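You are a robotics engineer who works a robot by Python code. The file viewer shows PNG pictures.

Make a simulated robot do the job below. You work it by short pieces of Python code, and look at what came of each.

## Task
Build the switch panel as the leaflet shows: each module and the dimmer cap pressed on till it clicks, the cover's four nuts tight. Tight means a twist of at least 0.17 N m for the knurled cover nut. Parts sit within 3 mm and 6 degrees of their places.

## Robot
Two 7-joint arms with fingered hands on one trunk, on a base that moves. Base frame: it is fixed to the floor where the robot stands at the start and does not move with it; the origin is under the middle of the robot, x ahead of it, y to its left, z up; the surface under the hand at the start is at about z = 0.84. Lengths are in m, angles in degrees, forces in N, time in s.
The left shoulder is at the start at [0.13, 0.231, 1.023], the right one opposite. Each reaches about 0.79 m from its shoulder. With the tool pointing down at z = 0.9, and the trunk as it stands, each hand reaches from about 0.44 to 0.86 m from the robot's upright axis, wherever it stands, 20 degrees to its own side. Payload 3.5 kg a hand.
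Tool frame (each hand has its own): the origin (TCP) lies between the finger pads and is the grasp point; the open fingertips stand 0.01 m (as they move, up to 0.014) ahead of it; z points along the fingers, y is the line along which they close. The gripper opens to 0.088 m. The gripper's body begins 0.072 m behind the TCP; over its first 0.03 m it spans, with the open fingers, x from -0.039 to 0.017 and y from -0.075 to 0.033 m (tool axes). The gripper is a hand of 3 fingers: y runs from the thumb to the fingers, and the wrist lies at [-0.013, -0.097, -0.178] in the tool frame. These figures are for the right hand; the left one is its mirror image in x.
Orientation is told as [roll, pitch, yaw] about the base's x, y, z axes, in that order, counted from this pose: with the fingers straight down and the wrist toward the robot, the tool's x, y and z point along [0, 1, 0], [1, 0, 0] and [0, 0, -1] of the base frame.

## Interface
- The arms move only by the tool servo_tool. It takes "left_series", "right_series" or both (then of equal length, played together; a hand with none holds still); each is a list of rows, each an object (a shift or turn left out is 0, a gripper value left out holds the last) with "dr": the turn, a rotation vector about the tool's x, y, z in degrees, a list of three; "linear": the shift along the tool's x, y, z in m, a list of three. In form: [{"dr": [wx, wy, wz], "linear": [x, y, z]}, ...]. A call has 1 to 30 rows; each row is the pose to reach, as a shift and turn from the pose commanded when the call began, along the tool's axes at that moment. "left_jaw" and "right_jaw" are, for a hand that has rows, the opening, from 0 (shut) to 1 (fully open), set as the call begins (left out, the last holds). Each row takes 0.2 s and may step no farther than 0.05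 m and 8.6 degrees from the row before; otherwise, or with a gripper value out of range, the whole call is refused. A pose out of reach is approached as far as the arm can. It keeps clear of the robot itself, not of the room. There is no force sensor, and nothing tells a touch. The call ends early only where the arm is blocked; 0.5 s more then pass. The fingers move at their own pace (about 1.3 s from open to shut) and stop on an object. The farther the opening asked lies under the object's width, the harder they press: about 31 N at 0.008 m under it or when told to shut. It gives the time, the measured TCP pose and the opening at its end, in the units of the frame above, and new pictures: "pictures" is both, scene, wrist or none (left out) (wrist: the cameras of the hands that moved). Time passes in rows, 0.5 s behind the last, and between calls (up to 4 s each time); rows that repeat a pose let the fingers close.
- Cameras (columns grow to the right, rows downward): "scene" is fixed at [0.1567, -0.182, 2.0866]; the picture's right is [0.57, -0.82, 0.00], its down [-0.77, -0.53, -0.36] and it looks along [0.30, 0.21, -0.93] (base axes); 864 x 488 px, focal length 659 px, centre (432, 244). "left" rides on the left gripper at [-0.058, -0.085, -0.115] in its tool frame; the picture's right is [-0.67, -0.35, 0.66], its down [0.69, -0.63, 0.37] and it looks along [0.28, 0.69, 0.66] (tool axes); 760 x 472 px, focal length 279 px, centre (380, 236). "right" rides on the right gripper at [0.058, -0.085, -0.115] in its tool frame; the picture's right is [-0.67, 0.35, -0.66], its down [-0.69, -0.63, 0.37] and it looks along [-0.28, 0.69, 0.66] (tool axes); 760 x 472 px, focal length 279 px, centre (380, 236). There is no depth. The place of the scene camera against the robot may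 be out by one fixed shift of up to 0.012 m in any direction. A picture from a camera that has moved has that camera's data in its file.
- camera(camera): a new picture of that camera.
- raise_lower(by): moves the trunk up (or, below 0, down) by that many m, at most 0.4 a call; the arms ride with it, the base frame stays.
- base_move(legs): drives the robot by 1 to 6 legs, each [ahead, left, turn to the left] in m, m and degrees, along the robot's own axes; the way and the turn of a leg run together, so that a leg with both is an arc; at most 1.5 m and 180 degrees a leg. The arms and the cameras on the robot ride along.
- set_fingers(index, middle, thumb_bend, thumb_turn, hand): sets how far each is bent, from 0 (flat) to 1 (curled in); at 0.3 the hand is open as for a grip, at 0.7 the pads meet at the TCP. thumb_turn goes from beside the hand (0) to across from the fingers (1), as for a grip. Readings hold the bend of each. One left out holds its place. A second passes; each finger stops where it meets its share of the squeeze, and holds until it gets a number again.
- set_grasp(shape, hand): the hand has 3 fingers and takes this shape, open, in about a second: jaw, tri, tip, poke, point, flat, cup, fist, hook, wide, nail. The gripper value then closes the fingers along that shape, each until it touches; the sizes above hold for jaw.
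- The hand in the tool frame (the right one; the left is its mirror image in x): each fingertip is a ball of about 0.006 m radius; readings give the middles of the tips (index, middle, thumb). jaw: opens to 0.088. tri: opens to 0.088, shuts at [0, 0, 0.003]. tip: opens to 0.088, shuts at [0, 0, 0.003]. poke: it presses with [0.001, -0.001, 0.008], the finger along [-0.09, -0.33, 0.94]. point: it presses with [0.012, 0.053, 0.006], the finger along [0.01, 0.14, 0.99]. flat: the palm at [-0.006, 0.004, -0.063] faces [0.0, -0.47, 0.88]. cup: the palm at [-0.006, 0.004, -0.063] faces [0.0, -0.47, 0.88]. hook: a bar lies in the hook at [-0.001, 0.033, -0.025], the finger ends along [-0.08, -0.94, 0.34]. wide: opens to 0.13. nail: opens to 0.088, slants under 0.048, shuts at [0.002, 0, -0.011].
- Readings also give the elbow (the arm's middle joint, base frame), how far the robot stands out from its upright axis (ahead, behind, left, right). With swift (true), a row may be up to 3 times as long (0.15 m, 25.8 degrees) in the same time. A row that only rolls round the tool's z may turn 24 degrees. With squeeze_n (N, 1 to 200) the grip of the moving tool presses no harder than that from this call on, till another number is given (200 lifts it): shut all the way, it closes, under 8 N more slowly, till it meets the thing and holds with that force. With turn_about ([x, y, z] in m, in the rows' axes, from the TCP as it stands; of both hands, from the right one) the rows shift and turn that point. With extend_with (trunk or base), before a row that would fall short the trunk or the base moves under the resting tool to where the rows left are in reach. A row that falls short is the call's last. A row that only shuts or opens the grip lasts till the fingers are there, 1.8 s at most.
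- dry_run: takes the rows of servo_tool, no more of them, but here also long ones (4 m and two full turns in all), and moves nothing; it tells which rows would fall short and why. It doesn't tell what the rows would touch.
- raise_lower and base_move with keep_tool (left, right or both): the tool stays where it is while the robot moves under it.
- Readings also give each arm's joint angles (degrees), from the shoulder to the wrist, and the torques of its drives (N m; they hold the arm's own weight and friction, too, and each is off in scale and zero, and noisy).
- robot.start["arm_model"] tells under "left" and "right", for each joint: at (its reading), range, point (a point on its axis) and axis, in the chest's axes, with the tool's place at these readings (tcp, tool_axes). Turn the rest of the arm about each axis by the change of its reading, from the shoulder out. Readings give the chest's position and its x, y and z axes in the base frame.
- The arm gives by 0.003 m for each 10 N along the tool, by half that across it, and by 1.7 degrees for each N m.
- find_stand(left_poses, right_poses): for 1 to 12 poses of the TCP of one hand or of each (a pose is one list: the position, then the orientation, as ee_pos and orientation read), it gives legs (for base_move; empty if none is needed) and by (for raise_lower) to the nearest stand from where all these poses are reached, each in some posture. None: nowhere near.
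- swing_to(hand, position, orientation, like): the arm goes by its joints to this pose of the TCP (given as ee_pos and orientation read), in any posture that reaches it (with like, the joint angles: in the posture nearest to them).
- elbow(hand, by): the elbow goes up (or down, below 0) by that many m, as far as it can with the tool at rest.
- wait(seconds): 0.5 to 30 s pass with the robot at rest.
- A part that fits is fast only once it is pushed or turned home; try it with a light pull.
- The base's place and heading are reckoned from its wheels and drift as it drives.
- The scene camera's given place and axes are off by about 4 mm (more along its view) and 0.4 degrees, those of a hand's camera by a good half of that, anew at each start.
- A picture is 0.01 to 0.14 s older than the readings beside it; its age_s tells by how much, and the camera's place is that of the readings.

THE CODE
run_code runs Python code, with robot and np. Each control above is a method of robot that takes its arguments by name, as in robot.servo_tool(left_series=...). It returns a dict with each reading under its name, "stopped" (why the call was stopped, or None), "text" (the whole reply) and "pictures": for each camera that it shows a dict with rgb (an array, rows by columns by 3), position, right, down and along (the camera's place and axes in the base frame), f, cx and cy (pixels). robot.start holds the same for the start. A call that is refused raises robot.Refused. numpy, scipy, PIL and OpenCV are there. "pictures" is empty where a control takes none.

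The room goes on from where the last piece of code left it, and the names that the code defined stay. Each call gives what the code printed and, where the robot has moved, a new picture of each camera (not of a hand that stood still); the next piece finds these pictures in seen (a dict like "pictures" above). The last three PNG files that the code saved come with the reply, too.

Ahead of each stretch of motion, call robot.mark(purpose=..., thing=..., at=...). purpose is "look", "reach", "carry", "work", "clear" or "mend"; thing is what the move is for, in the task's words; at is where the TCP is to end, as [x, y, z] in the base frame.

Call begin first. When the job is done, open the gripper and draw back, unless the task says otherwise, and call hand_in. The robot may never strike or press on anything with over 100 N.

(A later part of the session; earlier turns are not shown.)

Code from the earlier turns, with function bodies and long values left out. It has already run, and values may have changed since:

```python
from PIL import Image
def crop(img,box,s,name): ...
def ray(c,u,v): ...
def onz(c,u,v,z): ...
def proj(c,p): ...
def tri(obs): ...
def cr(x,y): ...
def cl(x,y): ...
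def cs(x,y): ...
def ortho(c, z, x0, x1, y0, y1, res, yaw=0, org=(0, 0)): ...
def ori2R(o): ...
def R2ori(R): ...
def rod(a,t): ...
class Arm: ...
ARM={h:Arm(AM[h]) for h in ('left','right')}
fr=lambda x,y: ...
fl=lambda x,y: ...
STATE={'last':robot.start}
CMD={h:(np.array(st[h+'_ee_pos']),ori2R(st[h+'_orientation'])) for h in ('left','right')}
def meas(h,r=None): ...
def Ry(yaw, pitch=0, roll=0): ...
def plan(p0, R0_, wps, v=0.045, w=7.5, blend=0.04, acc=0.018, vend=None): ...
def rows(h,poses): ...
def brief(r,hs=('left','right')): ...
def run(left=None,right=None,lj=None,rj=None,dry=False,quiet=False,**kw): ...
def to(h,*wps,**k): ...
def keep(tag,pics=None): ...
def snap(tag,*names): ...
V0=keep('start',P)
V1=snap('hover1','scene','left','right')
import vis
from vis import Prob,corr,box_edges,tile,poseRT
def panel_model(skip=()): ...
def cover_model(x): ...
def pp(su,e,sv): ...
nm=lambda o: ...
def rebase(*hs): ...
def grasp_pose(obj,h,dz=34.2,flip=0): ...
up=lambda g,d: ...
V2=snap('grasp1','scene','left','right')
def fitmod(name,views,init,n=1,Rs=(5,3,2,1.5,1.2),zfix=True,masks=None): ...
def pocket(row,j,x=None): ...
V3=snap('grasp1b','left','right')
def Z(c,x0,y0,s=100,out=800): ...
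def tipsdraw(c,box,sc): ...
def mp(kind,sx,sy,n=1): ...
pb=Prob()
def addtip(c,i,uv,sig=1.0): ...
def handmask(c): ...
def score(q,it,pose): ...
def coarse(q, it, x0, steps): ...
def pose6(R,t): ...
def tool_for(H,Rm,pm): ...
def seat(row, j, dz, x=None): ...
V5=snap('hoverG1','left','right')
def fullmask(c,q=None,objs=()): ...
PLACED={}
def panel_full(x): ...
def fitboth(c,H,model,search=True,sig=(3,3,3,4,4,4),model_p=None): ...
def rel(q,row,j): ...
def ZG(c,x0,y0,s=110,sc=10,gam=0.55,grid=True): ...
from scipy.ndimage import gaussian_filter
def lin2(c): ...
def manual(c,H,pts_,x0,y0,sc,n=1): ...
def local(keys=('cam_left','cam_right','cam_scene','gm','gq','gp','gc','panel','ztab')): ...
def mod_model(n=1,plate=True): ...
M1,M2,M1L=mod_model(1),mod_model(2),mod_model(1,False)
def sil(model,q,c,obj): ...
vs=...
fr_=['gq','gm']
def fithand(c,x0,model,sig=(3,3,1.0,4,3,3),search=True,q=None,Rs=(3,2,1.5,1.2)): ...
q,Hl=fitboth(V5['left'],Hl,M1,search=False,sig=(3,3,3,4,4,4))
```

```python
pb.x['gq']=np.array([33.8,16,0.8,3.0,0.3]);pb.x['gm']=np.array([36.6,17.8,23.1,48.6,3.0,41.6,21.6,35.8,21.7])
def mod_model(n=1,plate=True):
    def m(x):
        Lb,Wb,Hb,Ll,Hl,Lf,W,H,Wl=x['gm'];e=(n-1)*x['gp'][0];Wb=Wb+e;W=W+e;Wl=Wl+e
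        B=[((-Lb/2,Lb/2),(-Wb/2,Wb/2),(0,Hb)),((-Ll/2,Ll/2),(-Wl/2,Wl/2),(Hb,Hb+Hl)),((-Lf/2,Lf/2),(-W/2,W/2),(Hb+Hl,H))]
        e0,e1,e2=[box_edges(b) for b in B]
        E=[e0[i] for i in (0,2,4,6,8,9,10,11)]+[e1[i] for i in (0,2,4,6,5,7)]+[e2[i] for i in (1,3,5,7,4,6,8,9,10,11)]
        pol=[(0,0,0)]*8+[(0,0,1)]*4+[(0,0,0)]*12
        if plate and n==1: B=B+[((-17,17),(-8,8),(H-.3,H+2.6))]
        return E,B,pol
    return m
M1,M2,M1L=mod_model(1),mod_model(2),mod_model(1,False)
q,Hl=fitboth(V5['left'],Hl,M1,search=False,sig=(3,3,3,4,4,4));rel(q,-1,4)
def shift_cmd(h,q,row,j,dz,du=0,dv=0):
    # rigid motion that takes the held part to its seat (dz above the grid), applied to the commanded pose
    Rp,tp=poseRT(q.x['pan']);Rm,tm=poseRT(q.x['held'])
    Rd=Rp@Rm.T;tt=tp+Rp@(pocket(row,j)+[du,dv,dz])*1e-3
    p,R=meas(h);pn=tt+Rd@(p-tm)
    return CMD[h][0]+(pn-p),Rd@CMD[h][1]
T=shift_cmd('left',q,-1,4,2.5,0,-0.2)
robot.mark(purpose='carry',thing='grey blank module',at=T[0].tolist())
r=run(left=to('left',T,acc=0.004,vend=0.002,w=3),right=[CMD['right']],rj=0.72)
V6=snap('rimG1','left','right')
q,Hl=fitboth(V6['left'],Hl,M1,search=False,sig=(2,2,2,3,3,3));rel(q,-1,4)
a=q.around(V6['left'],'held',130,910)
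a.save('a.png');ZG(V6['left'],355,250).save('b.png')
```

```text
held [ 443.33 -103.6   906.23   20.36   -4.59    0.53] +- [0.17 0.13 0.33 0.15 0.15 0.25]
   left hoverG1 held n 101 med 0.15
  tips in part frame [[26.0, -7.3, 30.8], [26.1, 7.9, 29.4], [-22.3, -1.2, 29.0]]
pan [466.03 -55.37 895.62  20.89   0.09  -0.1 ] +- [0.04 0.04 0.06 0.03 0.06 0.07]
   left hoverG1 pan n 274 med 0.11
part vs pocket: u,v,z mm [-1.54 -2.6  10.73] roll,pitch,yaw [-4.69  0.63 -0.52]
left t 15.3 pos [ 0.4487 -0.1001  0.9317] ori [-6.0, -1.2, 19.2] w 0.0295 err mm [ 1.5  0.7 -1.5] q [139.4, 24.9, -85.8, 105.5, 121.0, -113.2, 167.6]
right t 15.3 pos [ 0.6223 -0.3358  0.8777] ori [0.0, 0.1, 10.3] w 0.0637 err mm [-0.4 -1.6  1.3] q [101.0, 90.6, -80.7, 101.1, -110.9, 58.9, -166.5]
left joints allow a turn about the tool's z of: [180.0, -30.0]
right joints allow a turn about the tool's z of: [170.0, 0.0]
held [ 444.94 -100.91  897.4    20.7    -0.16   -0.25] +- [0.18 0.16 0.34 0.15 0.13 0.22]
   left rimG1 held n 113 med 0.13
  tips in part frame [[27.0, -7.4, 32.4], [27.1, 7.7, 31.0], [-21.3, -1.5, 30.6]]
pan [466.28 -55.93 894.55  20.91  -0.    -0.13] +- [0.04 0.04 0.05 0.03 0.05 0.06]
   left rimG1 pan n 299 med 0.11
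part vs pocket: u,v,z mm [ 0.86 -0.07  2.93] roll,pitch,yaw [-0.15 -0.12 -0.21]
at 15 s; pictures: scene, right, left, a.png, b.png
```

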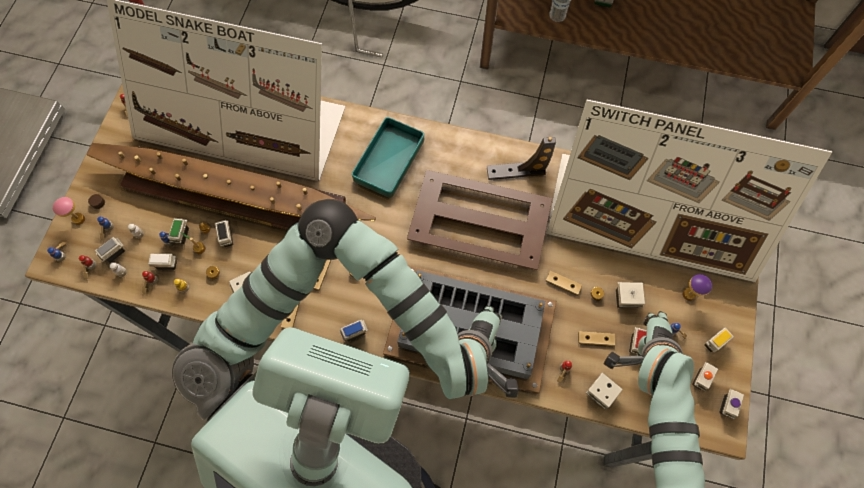

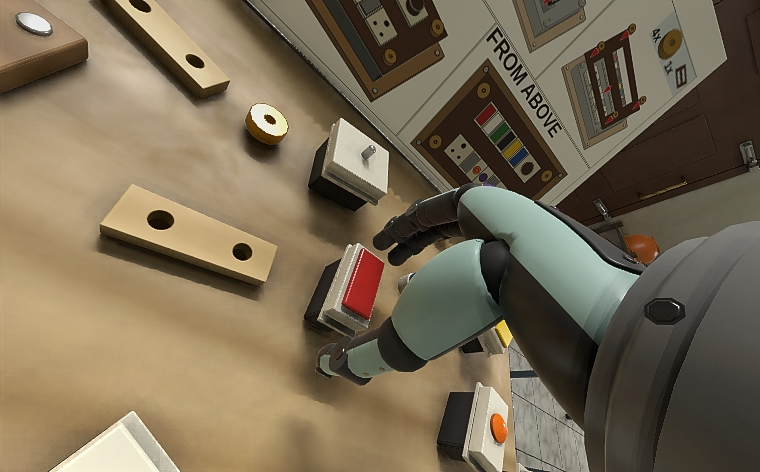

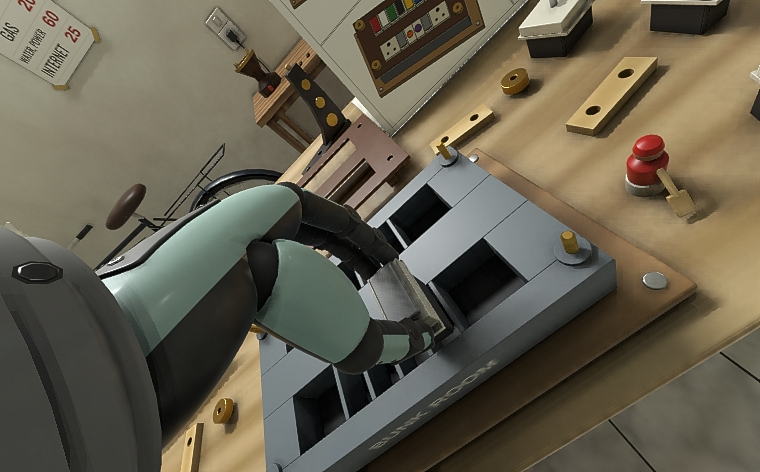

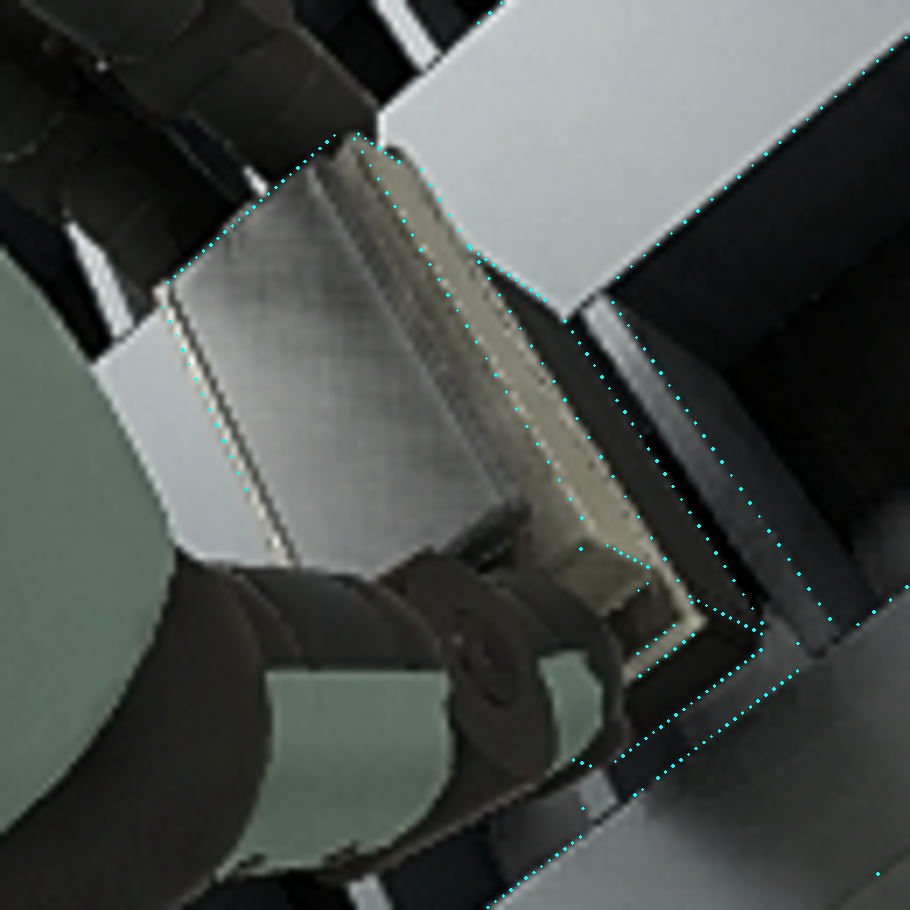

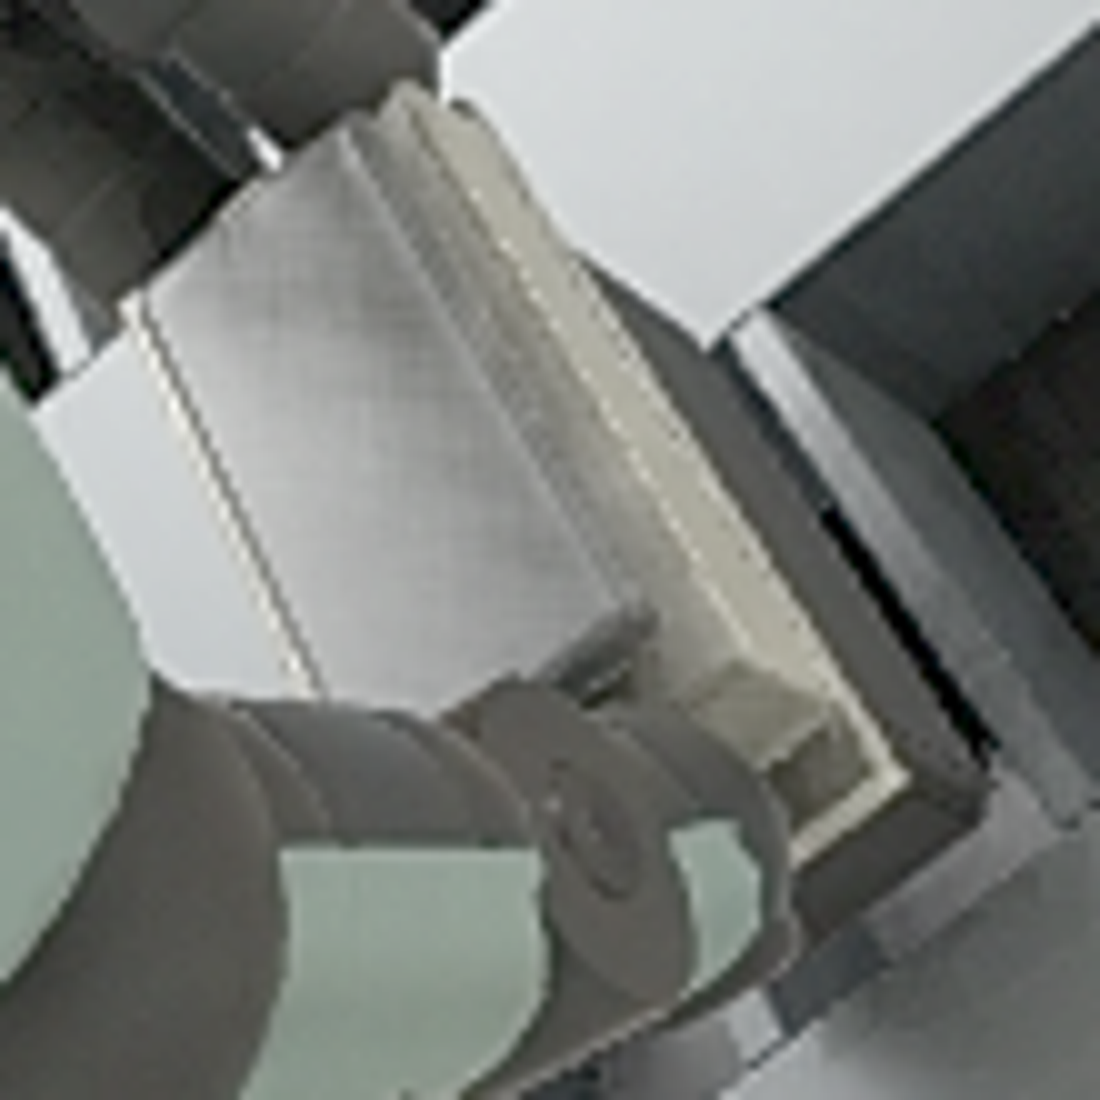

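```python
T=shift_cmd('left',q,-1,4,-6.5,0.45,0.0)
r=run(left=to('left',T,acc=0.003,vend=0.003,v=0.004,w=3))
V7=snap('inG1','left')
def inmodel(n,depth,plate=True):
    base=mod_model(n,plate)
    def m(x):
        E,B,pol=base(x);E=[np.array(e,float) for e in E];pol=list(pol)
        for i in range(4,8): E[i][0,2]=min(depth+2,x['gm'][2]-0.5)
        return E[4:],B,pol[4:]
    return m
q,H2=fitboth(V7['left'],Hl,inmodel(1,7),search=False,sig=(1,1,1,2,2,2));rel(q,-1,4)
q.around(V7['left'],'held',130,910).save('a.png');print(r['left_joint torques'])
```

```text
left t 16.6 pos [ 0.4476 -0.1009  0.9227] ori [-5.8, -1.1, 19.6] w 0.0295 err mm [ 0.7  0.  -1.1] q [138.7, 24.1, -86.7, 105.6, 120.1, -112.6, 168.4]
left joints allow a turn about the tool's z of: [180.0, -30.0]
held [ 444.22 -103.15  888.31   21.12    0.12    0.5 ] +- [0.44 0.34 0.45 0.19 0.28 0.54]
   left inG1 held n 75 med 0.13
  tips in part frame [[26.7, -5.8, 32.8], [26.9, 9.3, 31.4], [-21.6, 0.1, 30.5]]
pan [467.15 -56.98 894.48  20.82   0.15  -0.12] +- [0.04 0.04 0.05 0.03 0.06 0.06]
   left inG1 pan n 262 med 0.1
part vs pocket: u,v,z mm [-1.02 -0.68 -5.99] roll,pitch,yaw [-0.03  0.62  0.3 ]
[14.54, 6.18, 7.39, -2.24, -0.26, -0.18, -0.02]
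at 17 s; pictures: scene, left, a.png
```

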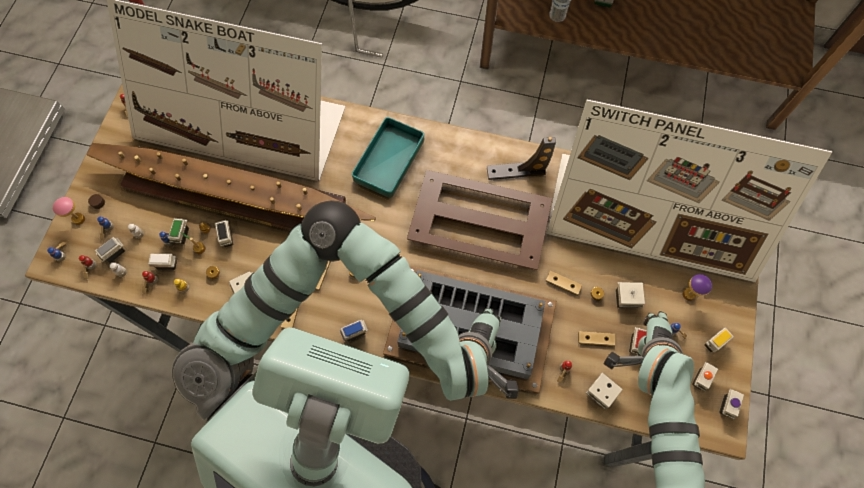

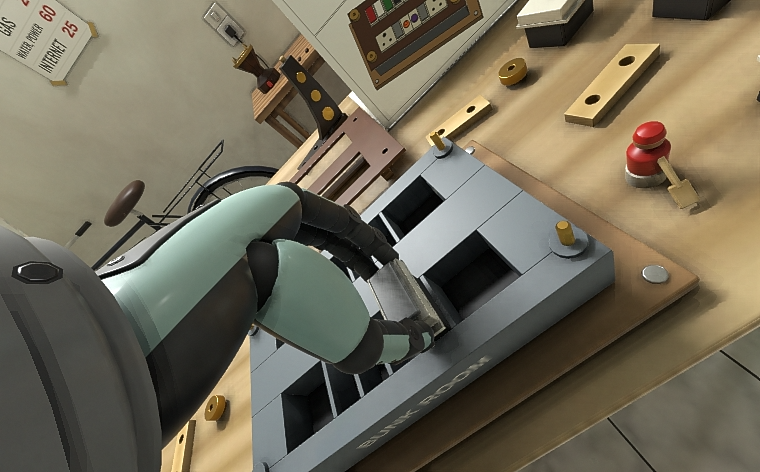

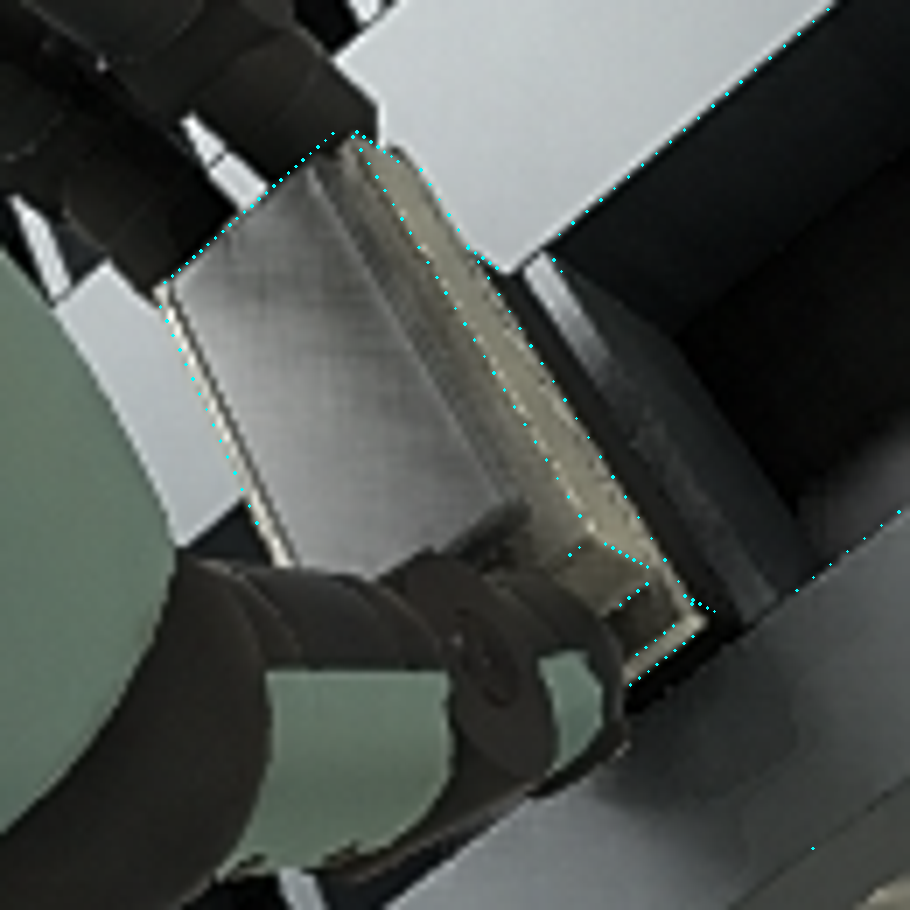

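```python
def force(h,r,r0):
    Cp=np.array(r['chest position']);CR=np.array(r['chest axes']).T
    p,R,pts_,axs=ARM[h].fk(r[h+'_joint angles']);J=np.vstack([np.cross(axs,p-pts_).T,axs.T])
    dt=np.array(r[h+'_joint torques'])-np.array(r0[h+'_joint torques'])
    wgt=np.array([.4,.4,.3,.3,.08,.08,.05])
    A=np.vstack([J.T/wgt[:,None],np.diag([0.1,0.1,0.01,8,8,8])]);w=np.linalg.lstsq(A,np.r_[dt/wgt,np.zeros(6)],rcond=None)[0]
    print('force by hand N',np.round(CR@w[:3],1),'dtau',np.round(dt,2));return CR@w[:3]
r0=STATE['last']
def fitpan(c,H,model):
    # pockets fitted; the held part taken as rigid in the hand
    p,Rt=c['tcp'];q=local();q.var('held',pose6(Rt@H[0],p+Rt@H[1]))
    q.var('pan',np.r_[pb.x['panel'],0,0],[2,2,1.5,0.4,0.2,0.2]);q.add(c,'pan',panel_full,mask=fullmask(c,q,[('held',model)]))
    q.fit(['pan'],(6,3,2,1.2));q.report(['pan']);q.add(c,'held',model);return q
T=(CMD['left'][0]+[0.0004,0.0004,-0.0205],CMD['left'][1])
robot.mark(purpose='work',thing='grey blank module',at=T[0].tolist())
r=run(left=to('left',T,acc=0.004,vend=0.002,v=0.007)+[T])
force('left',r,r0);print(r['left_fingertips'])
V8=snap('pressG1','left')
q=fitpan(V8['left'],Hl,inmodel(1,23));rel(q,-1,4)
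q.around(V8['left'],'held',130,910).save('a.png');ZG(V8['left'],355,250).save('b.png')
```

```text
left t 18.1 pos [ 0.4478 -0.1002  0.9064] ori [-5.9, -1.1, 19.6] w 0.0297 err mm [0.5 0.3 3.1] q [137.1, 23.3, -88.0, 106.3, 117.5, -111.4, 169.3]
left joints allow a turn about the tool's z of: [190.0, -30.0]
force by hand N [  4.    0.2 -10.6] dtau [-3.63 -1.28 -3.39  0.59  0.28  0.21 -0.03]
[[-0.0068, 0.0225, 0.0034], [0.0082, 0.022, 0.0031], [-0.0008, -0.0257, 0.0024]]
pan [466.24 -55.66 895.17  20.9    0.26  -0.09] +- [0.05 0.04 0.05 0.03 0.05 0.06]
   left pressG1 pan n 243 med 0.12
part vs pocket: u,v,z mm [ -0.18  -0.18 -22.85] roll,pitch,yaw [-0.31 -0.07  0.2 ]
at 18 s; pictures: scene, left, a.png, b.png
```

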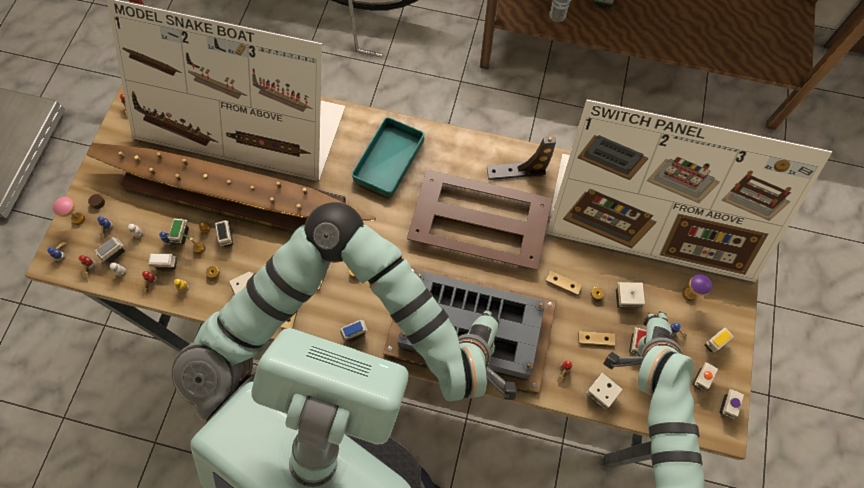

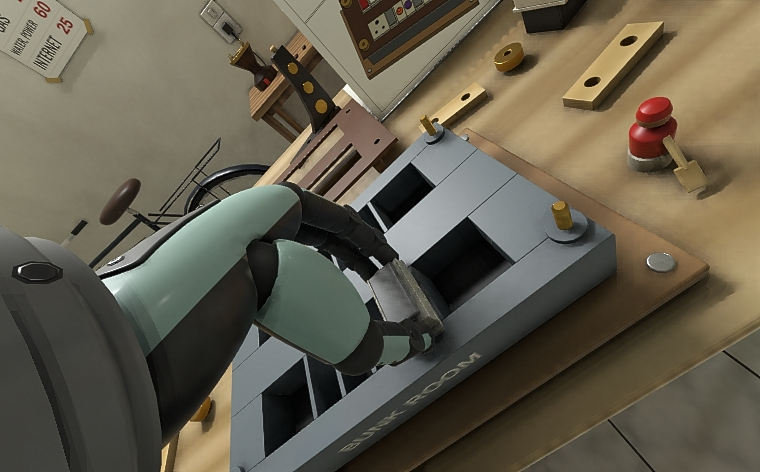

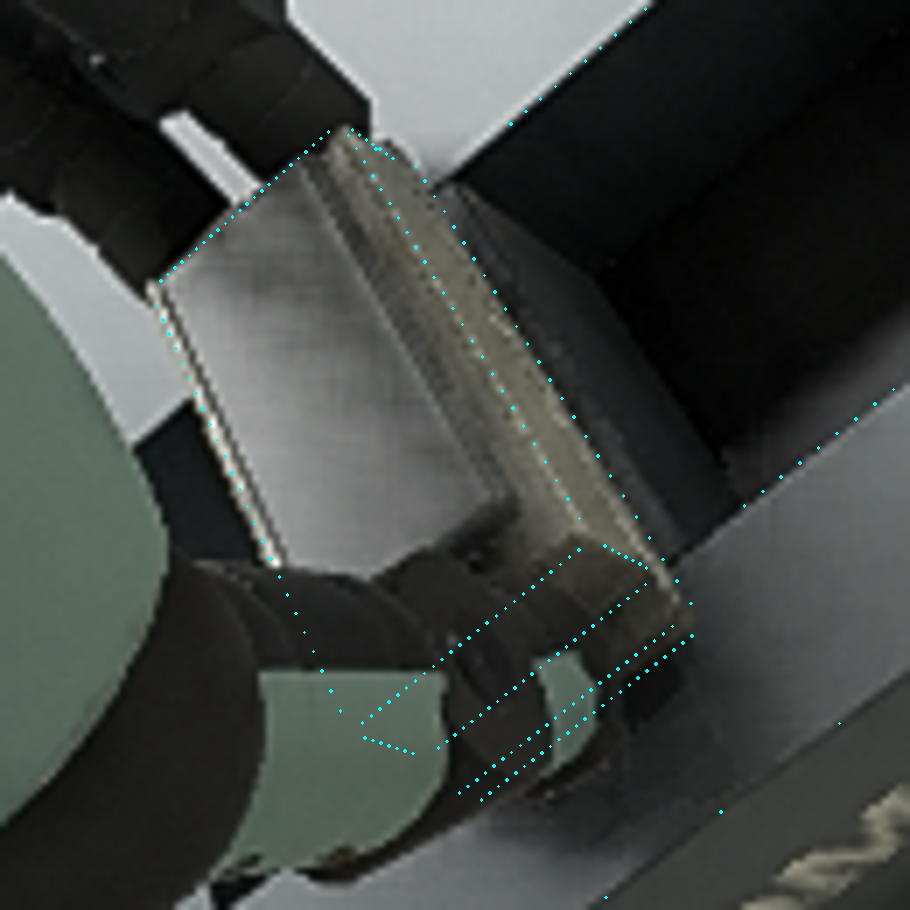

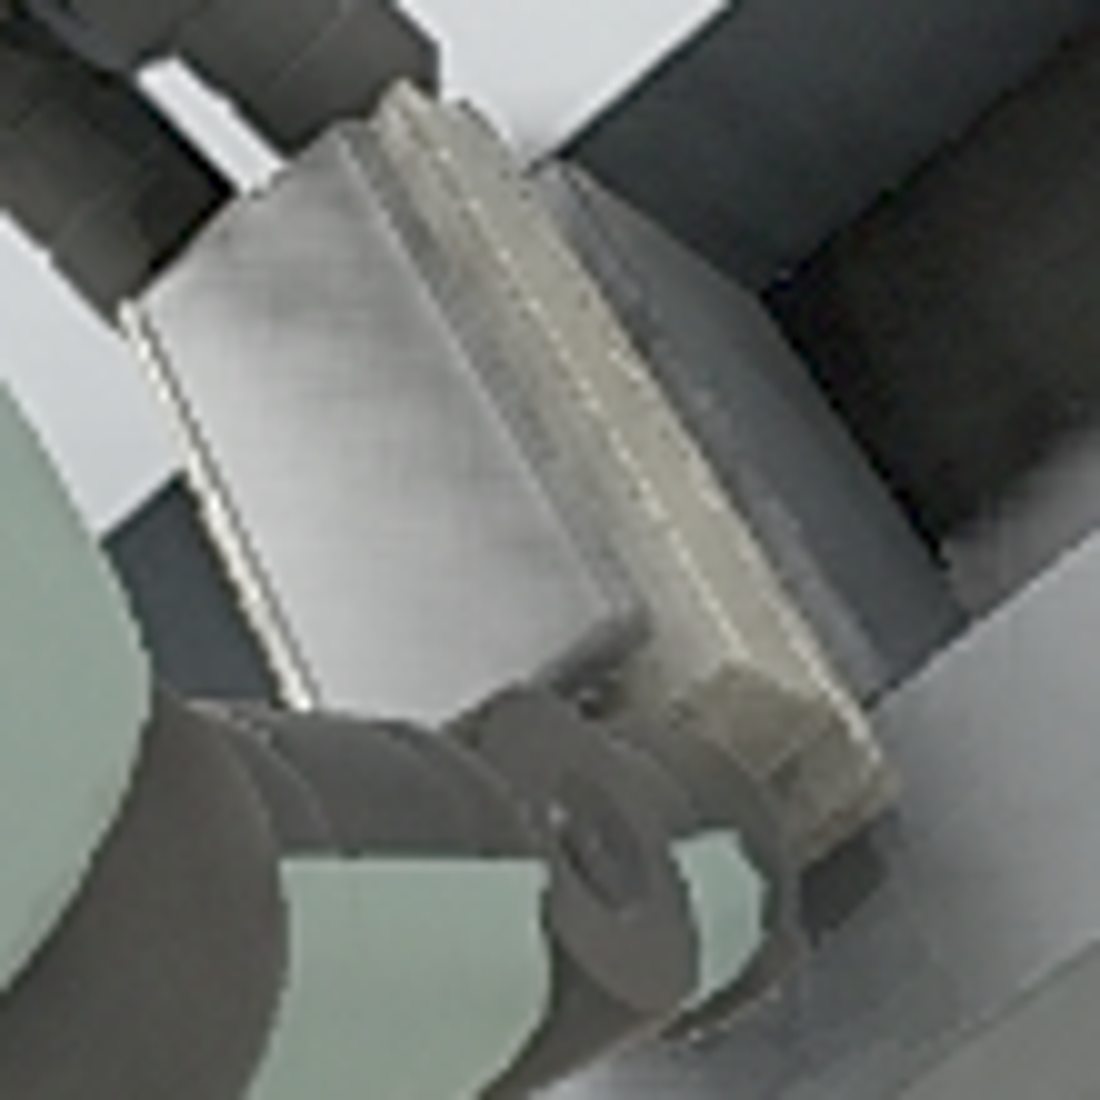

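```python
T=(CMD['left'][0]+[0.0,0.0,-0.0055],CMD['left'][1])
r=run(left=to('left',T,acc=0.002,vend=0.002,v=0.003))
force('left',r,r0);print(r['left_fingertips'])
V9=snap('pressG2','left')
q,H2=fitboth(V9['left'],Hl,inmodel(1,23),search=False,sig=(1,1,1,1,1,1));rel(q,-1,4)
q.around(V9['left'],'held',130,910).save('a.png');ZG(V9['left'],355,250).save('b.png')
```

```text
left t 18.8 pos [ 0.4476 -0.0992  0.9046] ori [-6.1, -1.3, 19.5] w 0.0303 err mm [0.3 1.3 6.8] q [137.0, 23.3, -88.2, 106.5, 117.0, -111.2, 169.6]
left joints allow a turn about the tool's z of: [190.0, -30.0]
force by hand N [  4.2   1.2 -24.2] dtau [-8.25 -4.1  -7.19  2.97  1.48  1.06 -0.12]
[[-0.0068, 0.0225, 0.0034], [0.0082, 0.022, 0.0031], [-0.0008, -0.0257, 0.0024]]
held [ 443.69 -100.97  871.43   20.98   -0.86    0.22] +- [0.43 0.31 0.4  0.2  0.36 0.56]
   left pressG2 held n 73 med 0.15
  tips in part frame [[26.5, -7.9, 31.0], [26.5, 7.1, 29.9], [-21.5, -0.6, 30.2]]
pan [466.04 -55.33 894.6   20.89   0.27  -0.05] +- [0.05 0.04 0.05 0.03 0.05 0.06]
   left pressG2 pan n 246 med 0.11
part vs pocket: u,v,z mm [ -0.34  -0.43 -22.98] roll,pitch,yaw [-1.13  0.27  0.09]
at 19 s; pictures: scene, a.png, b.png
```

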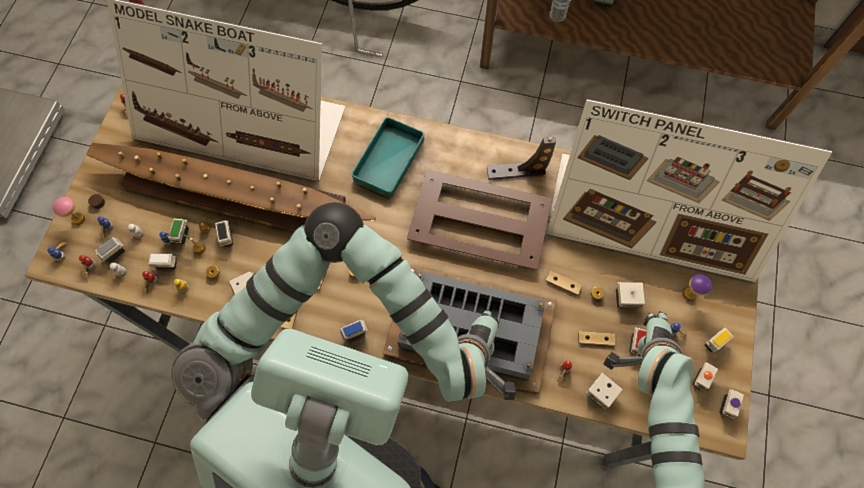

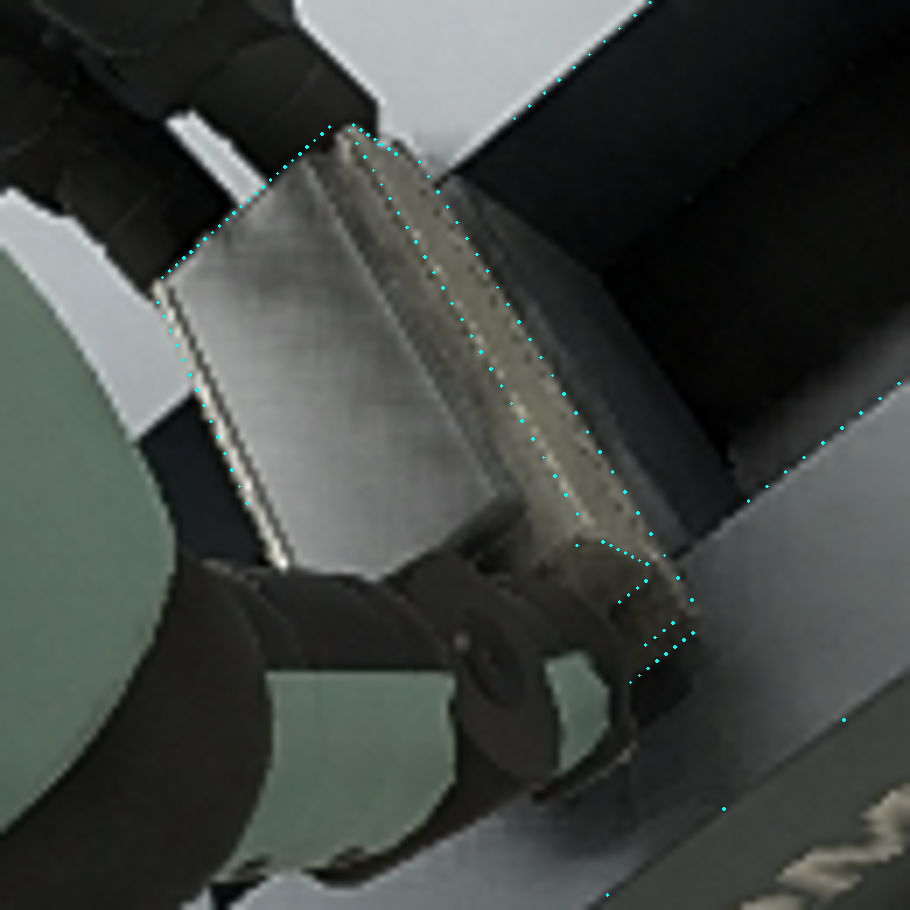

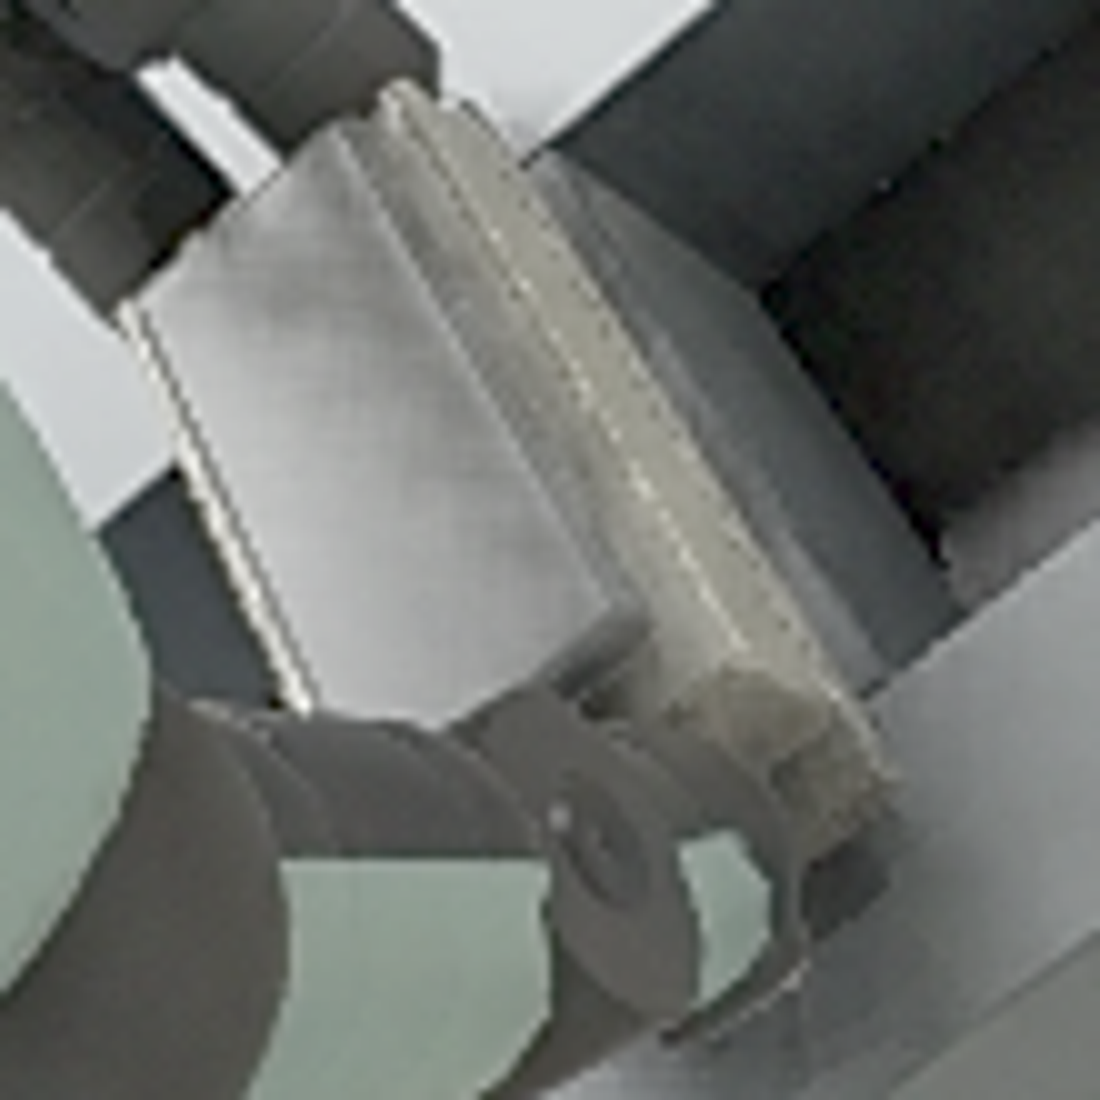

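```python
T=(CMD['left'][0]+[0.0,0.0,0.0115],CMD['left'][1])
r=run(left=to('left',T,acc=0.004,vend=0.002,v=0.005))
force('left',r,r0);print(r['left_fingertips'])
V10=snap('pullG','left')
q,H2=fitboth(V10['left'],Hl,inmodel(1,23),search=False,sig=(1,1,1,1,1,1));rel(q,-1,4)
ZG(V10['left'],355,250).save('b.png')
```

```text
left t 19.8 pos [ 0.4487 -0.1003  0.9062] ori [-5.7, -0.8, 19.6] w 0.0298 err mm [ 1.4  0.2 -3.1] q [137.2, 23.5, -87.2, 106.5, 118.5, -112.6, 169.9]
left joints allow a turn about the tool's z of: [190.0, -30.0]
force by hand N [-2.1  0.3  7.9] dtau [ 3.4   1.23  1.94 -0.26 -0.46 -0.37  0.06]
[[-0.0068, 0.0225, 0.0034], [0.0082, 0.022, 0.0031], [-0.0008, -0.0257, 0.0024]]
held [ 444.75 -102.88  871.93   21.16   -0.63    0.68] +- [0.39 0.3  0.37 0.2  0.38 0.48]
   left pullG held n 78 med 0.13
  tips in part frame [[26.6, -7.1, 32.1], [26.5, 7.9, 31.1], [-21.4, 0.3, 31.4]]
pan [467.51 -57.12 894.84  20.86   0.18  -0.08] +- [0.04 0.04 0.05 0.03 0.05 0.06]
   left pullG pan n 249 med 0.12
part vs pocket: u,v,z mm [ -0.76  -0.39 -22.75] roll,pitch,yaw [-0.81  0.76  0.29]
at 20 s; pictures: scene, b.png
```

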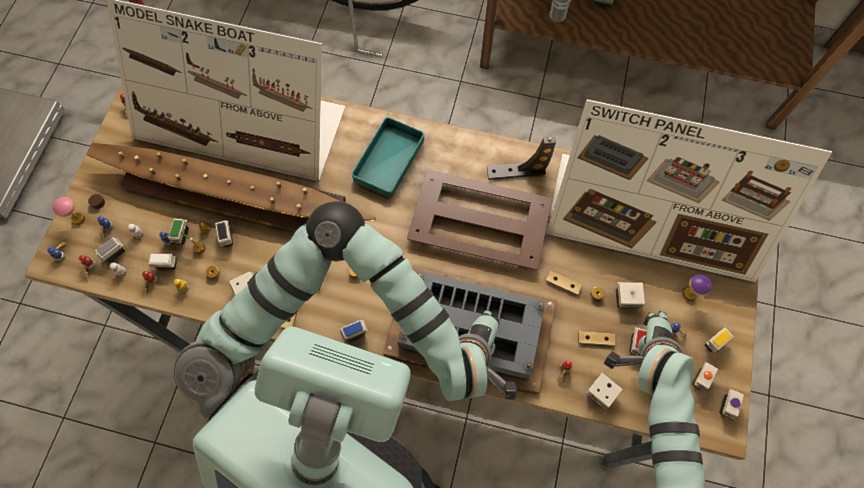

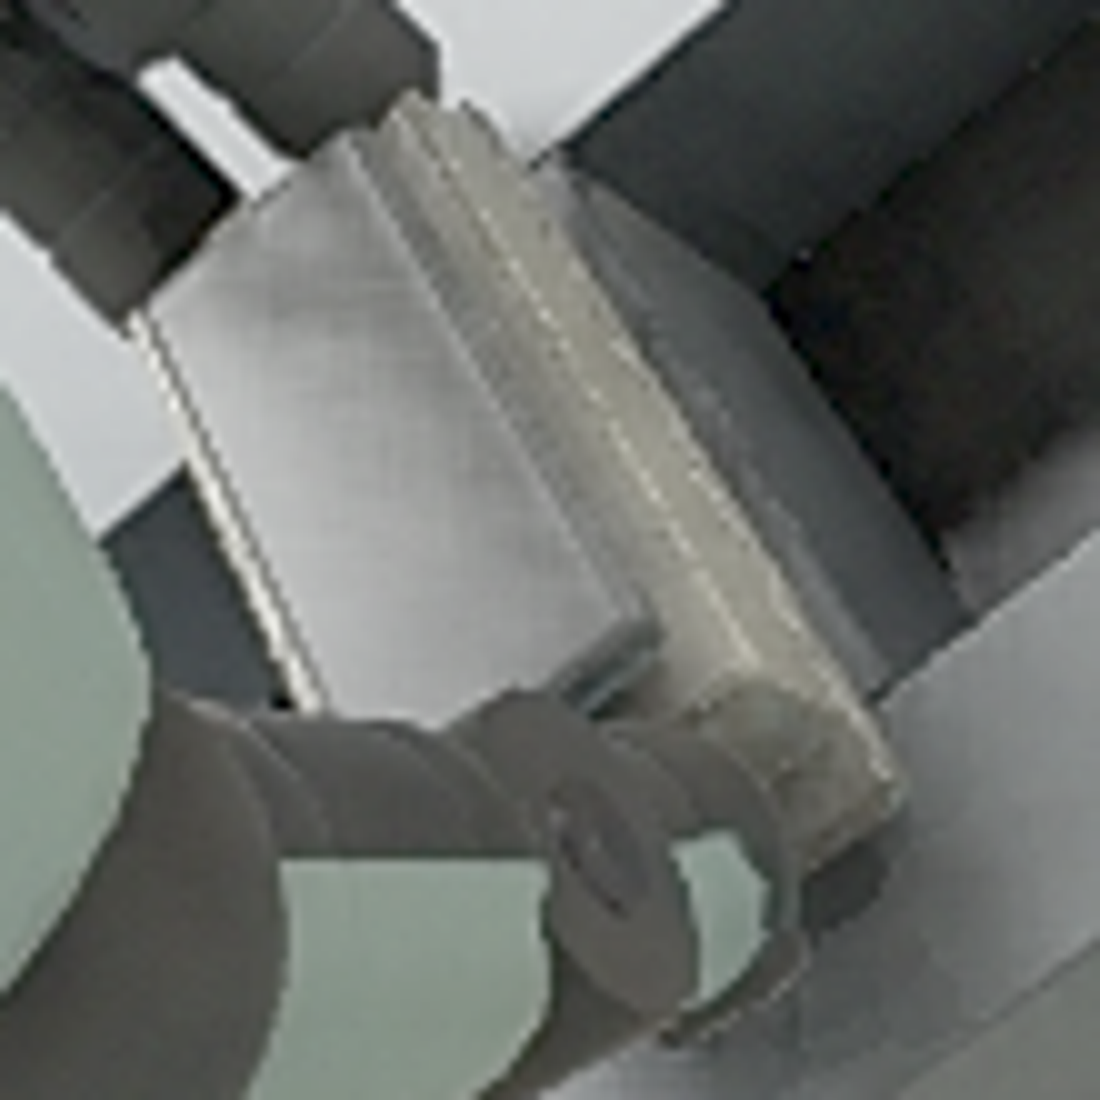

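```python
PLACED[(-1,4)]=1
SC=pb.cam(V1['scene']);SC0=pb.cam(V0['scene'])
zt=pb.x['ztab'][0]*1e-3
Image.fromarray(ortho(SC,zt+0.036,0.10,0.50,0.05,0.78,0.0004)).save('a.png')
Image.fromarray(ortho(SC0,zt+0.036,0.42,0.80,-0.62,-0.10,0.0004)).save('b.png')
```

```text
at 20 s; pictures: a.png, b.png
```

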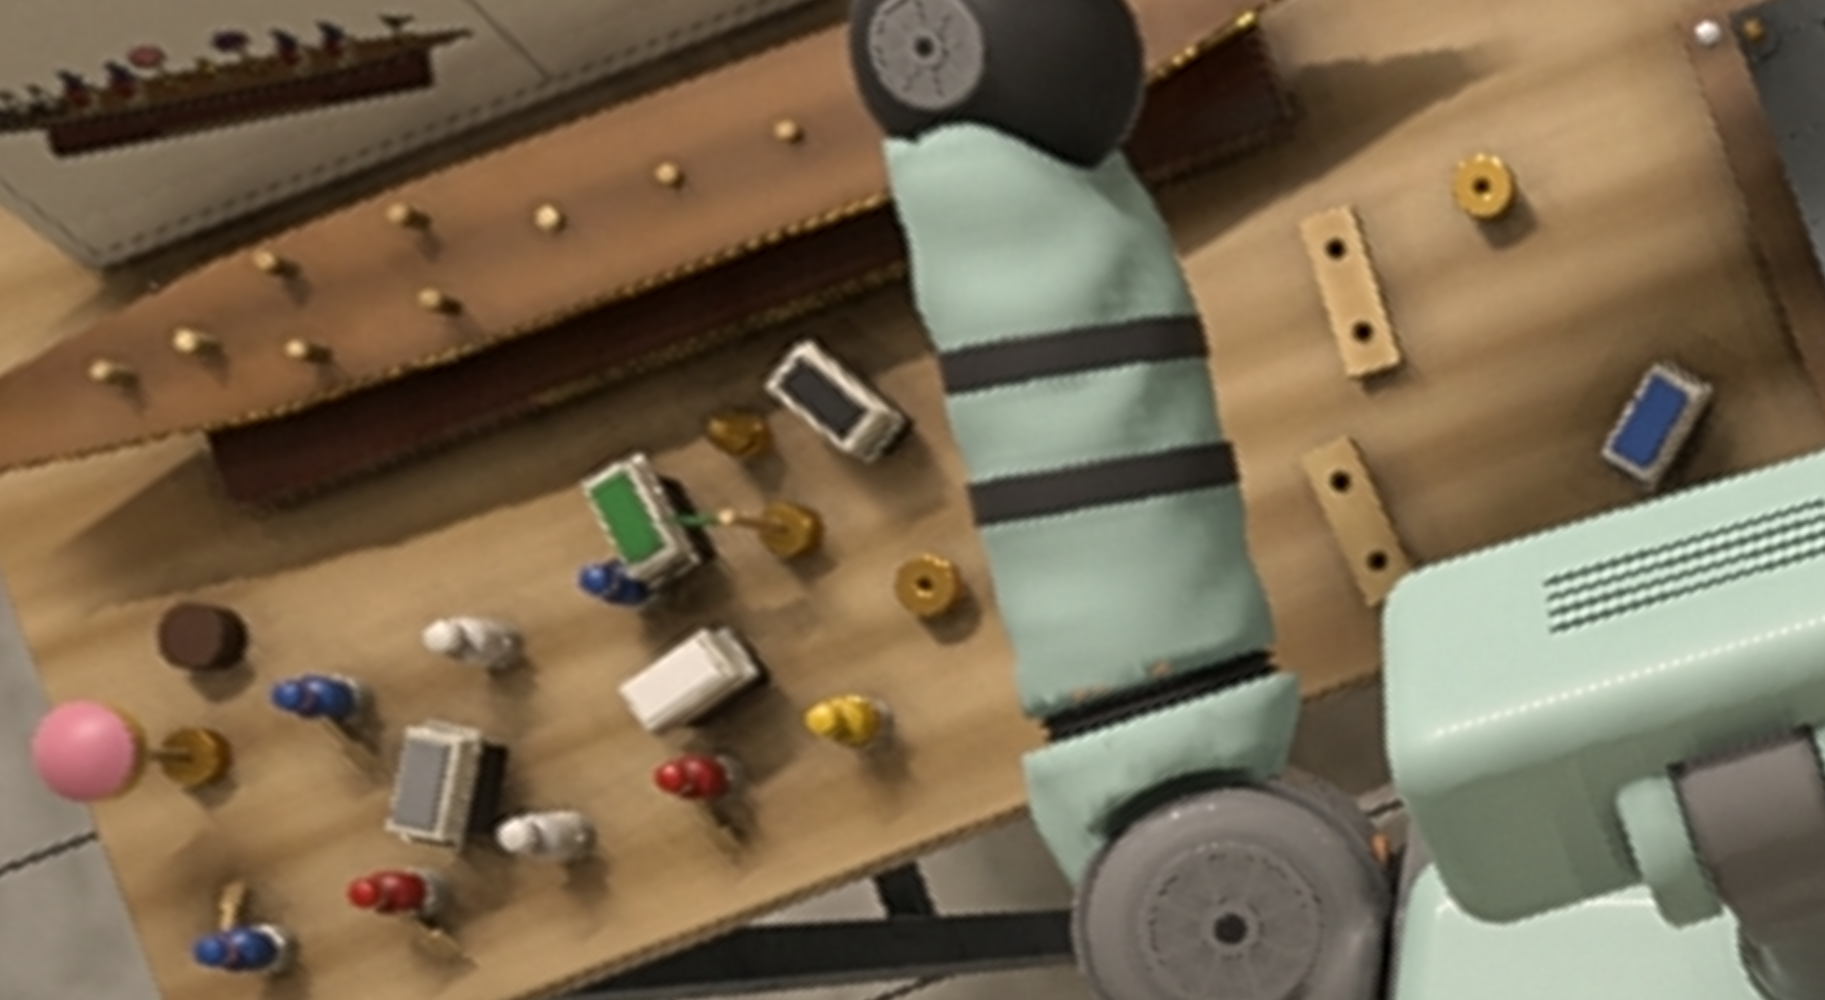

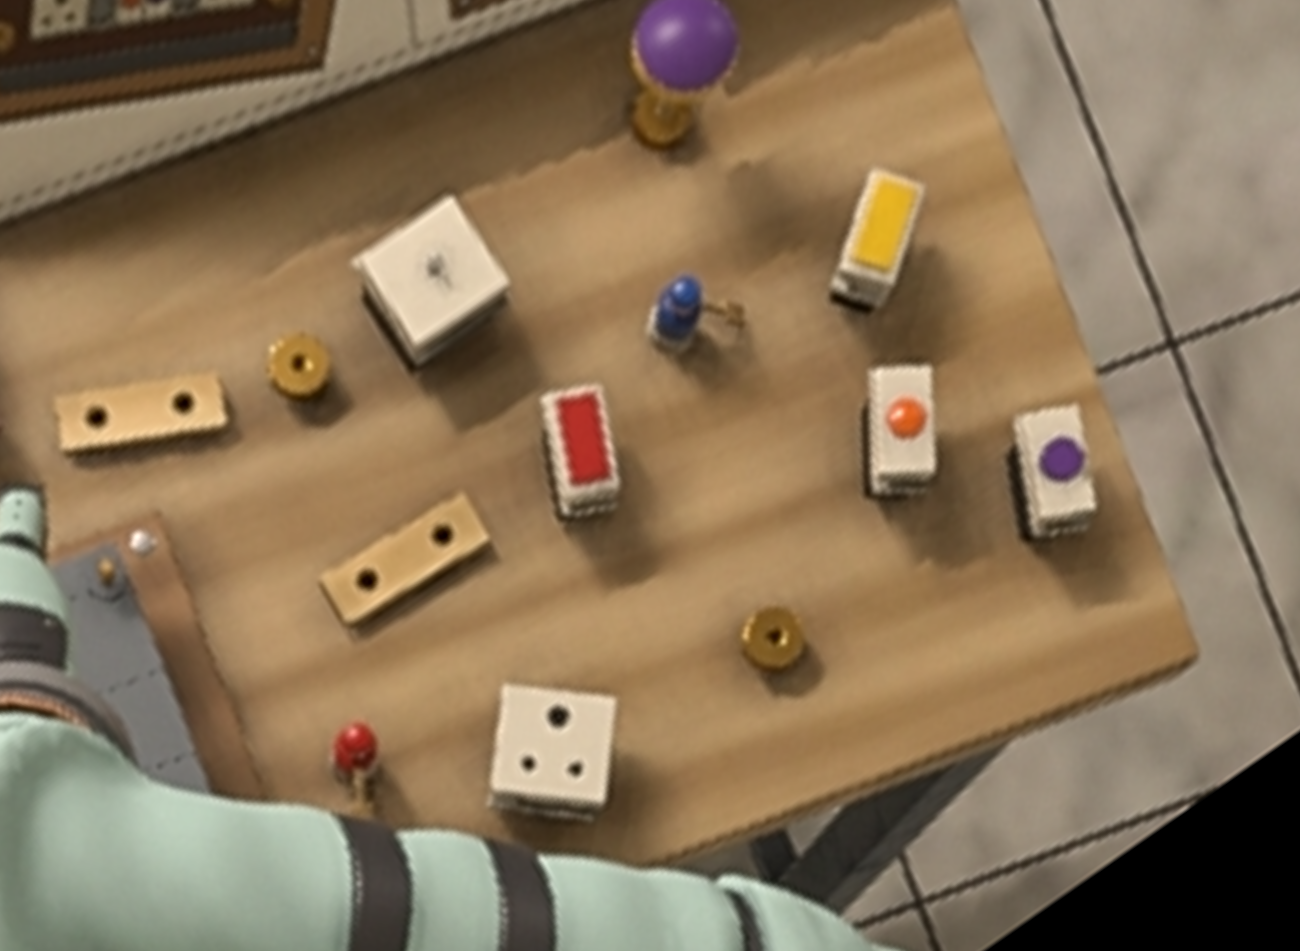

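```python
EST=dict(blue=(331,118,-33),black=(341,451,46),green=(294,529,29),white=(228,510,-55),gray2=(186,610,-10),socketL=(268,343,-28),yellow=(709,-454,-20),orange=(632.5,-462.5,2),purple=(616,-522,9),socketR=(502,-322,-6),dimmer=(692,-274,34),red=(622,-334,18))
SLOT=dict(red=(1,0),white=(1,1),green=(1,2),black=(1,3),yellow=(1,4),blue=(1,5),dimmer=(1,6),socketL=(-1,0),gray2=(-1,1),orange=(-1,2),purple=(-1,3),socketR=(-1,5))
pk=lambda n:[EST[n][0]/1e3,EST[n][1]/1e3,0.878,0,0,EST[n][2]]
pl=lambda n:list(pb.world('panel',pocket(*SLOT[n]))[:2])+[0.9,0,0,20.8]
Lp=[pk(n) for n in ('blue','black','green','white','gray2','socketL')]+[[0.247,0.70,0.86,0,0,20]]+[pl(n) for n in ('socketL','gray2','white','blue','dimmer')]
Rp=[pk(n) for n in ('red','yellow','orange','purple','socketR','dimmer')]+[pl(n) for n in ('red','yellow','dimmer','orange','socketR')]+[[0.661,0.052,0.87,0,0,20.8]]
print(robot.find_stand(left_poses=Lp)['text'])
print(robot.find_stand(right_poses=Rp)['text'])
print(robot.find_stand(left_poses=Lp,right_poses=Rp)['text'])
print(robot.find_stand(left_poses=Lp[:6]+Lp[7:],right_poses=Rp[:-1])['text'])
```

```text
legs: [[-0.075, -0.075, 0.0]]
by: 0.0
legs: [[0.15, -0.075, 0.0]]
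by: 0.2
legs: [[0.075, 0.0, 0.0]]
by: 0.2
legs: [[0.075, -0.075, 0.0], [0.0, 0.0, 15.0]]
by: 0.2
at 20 s; pictures: scene
```

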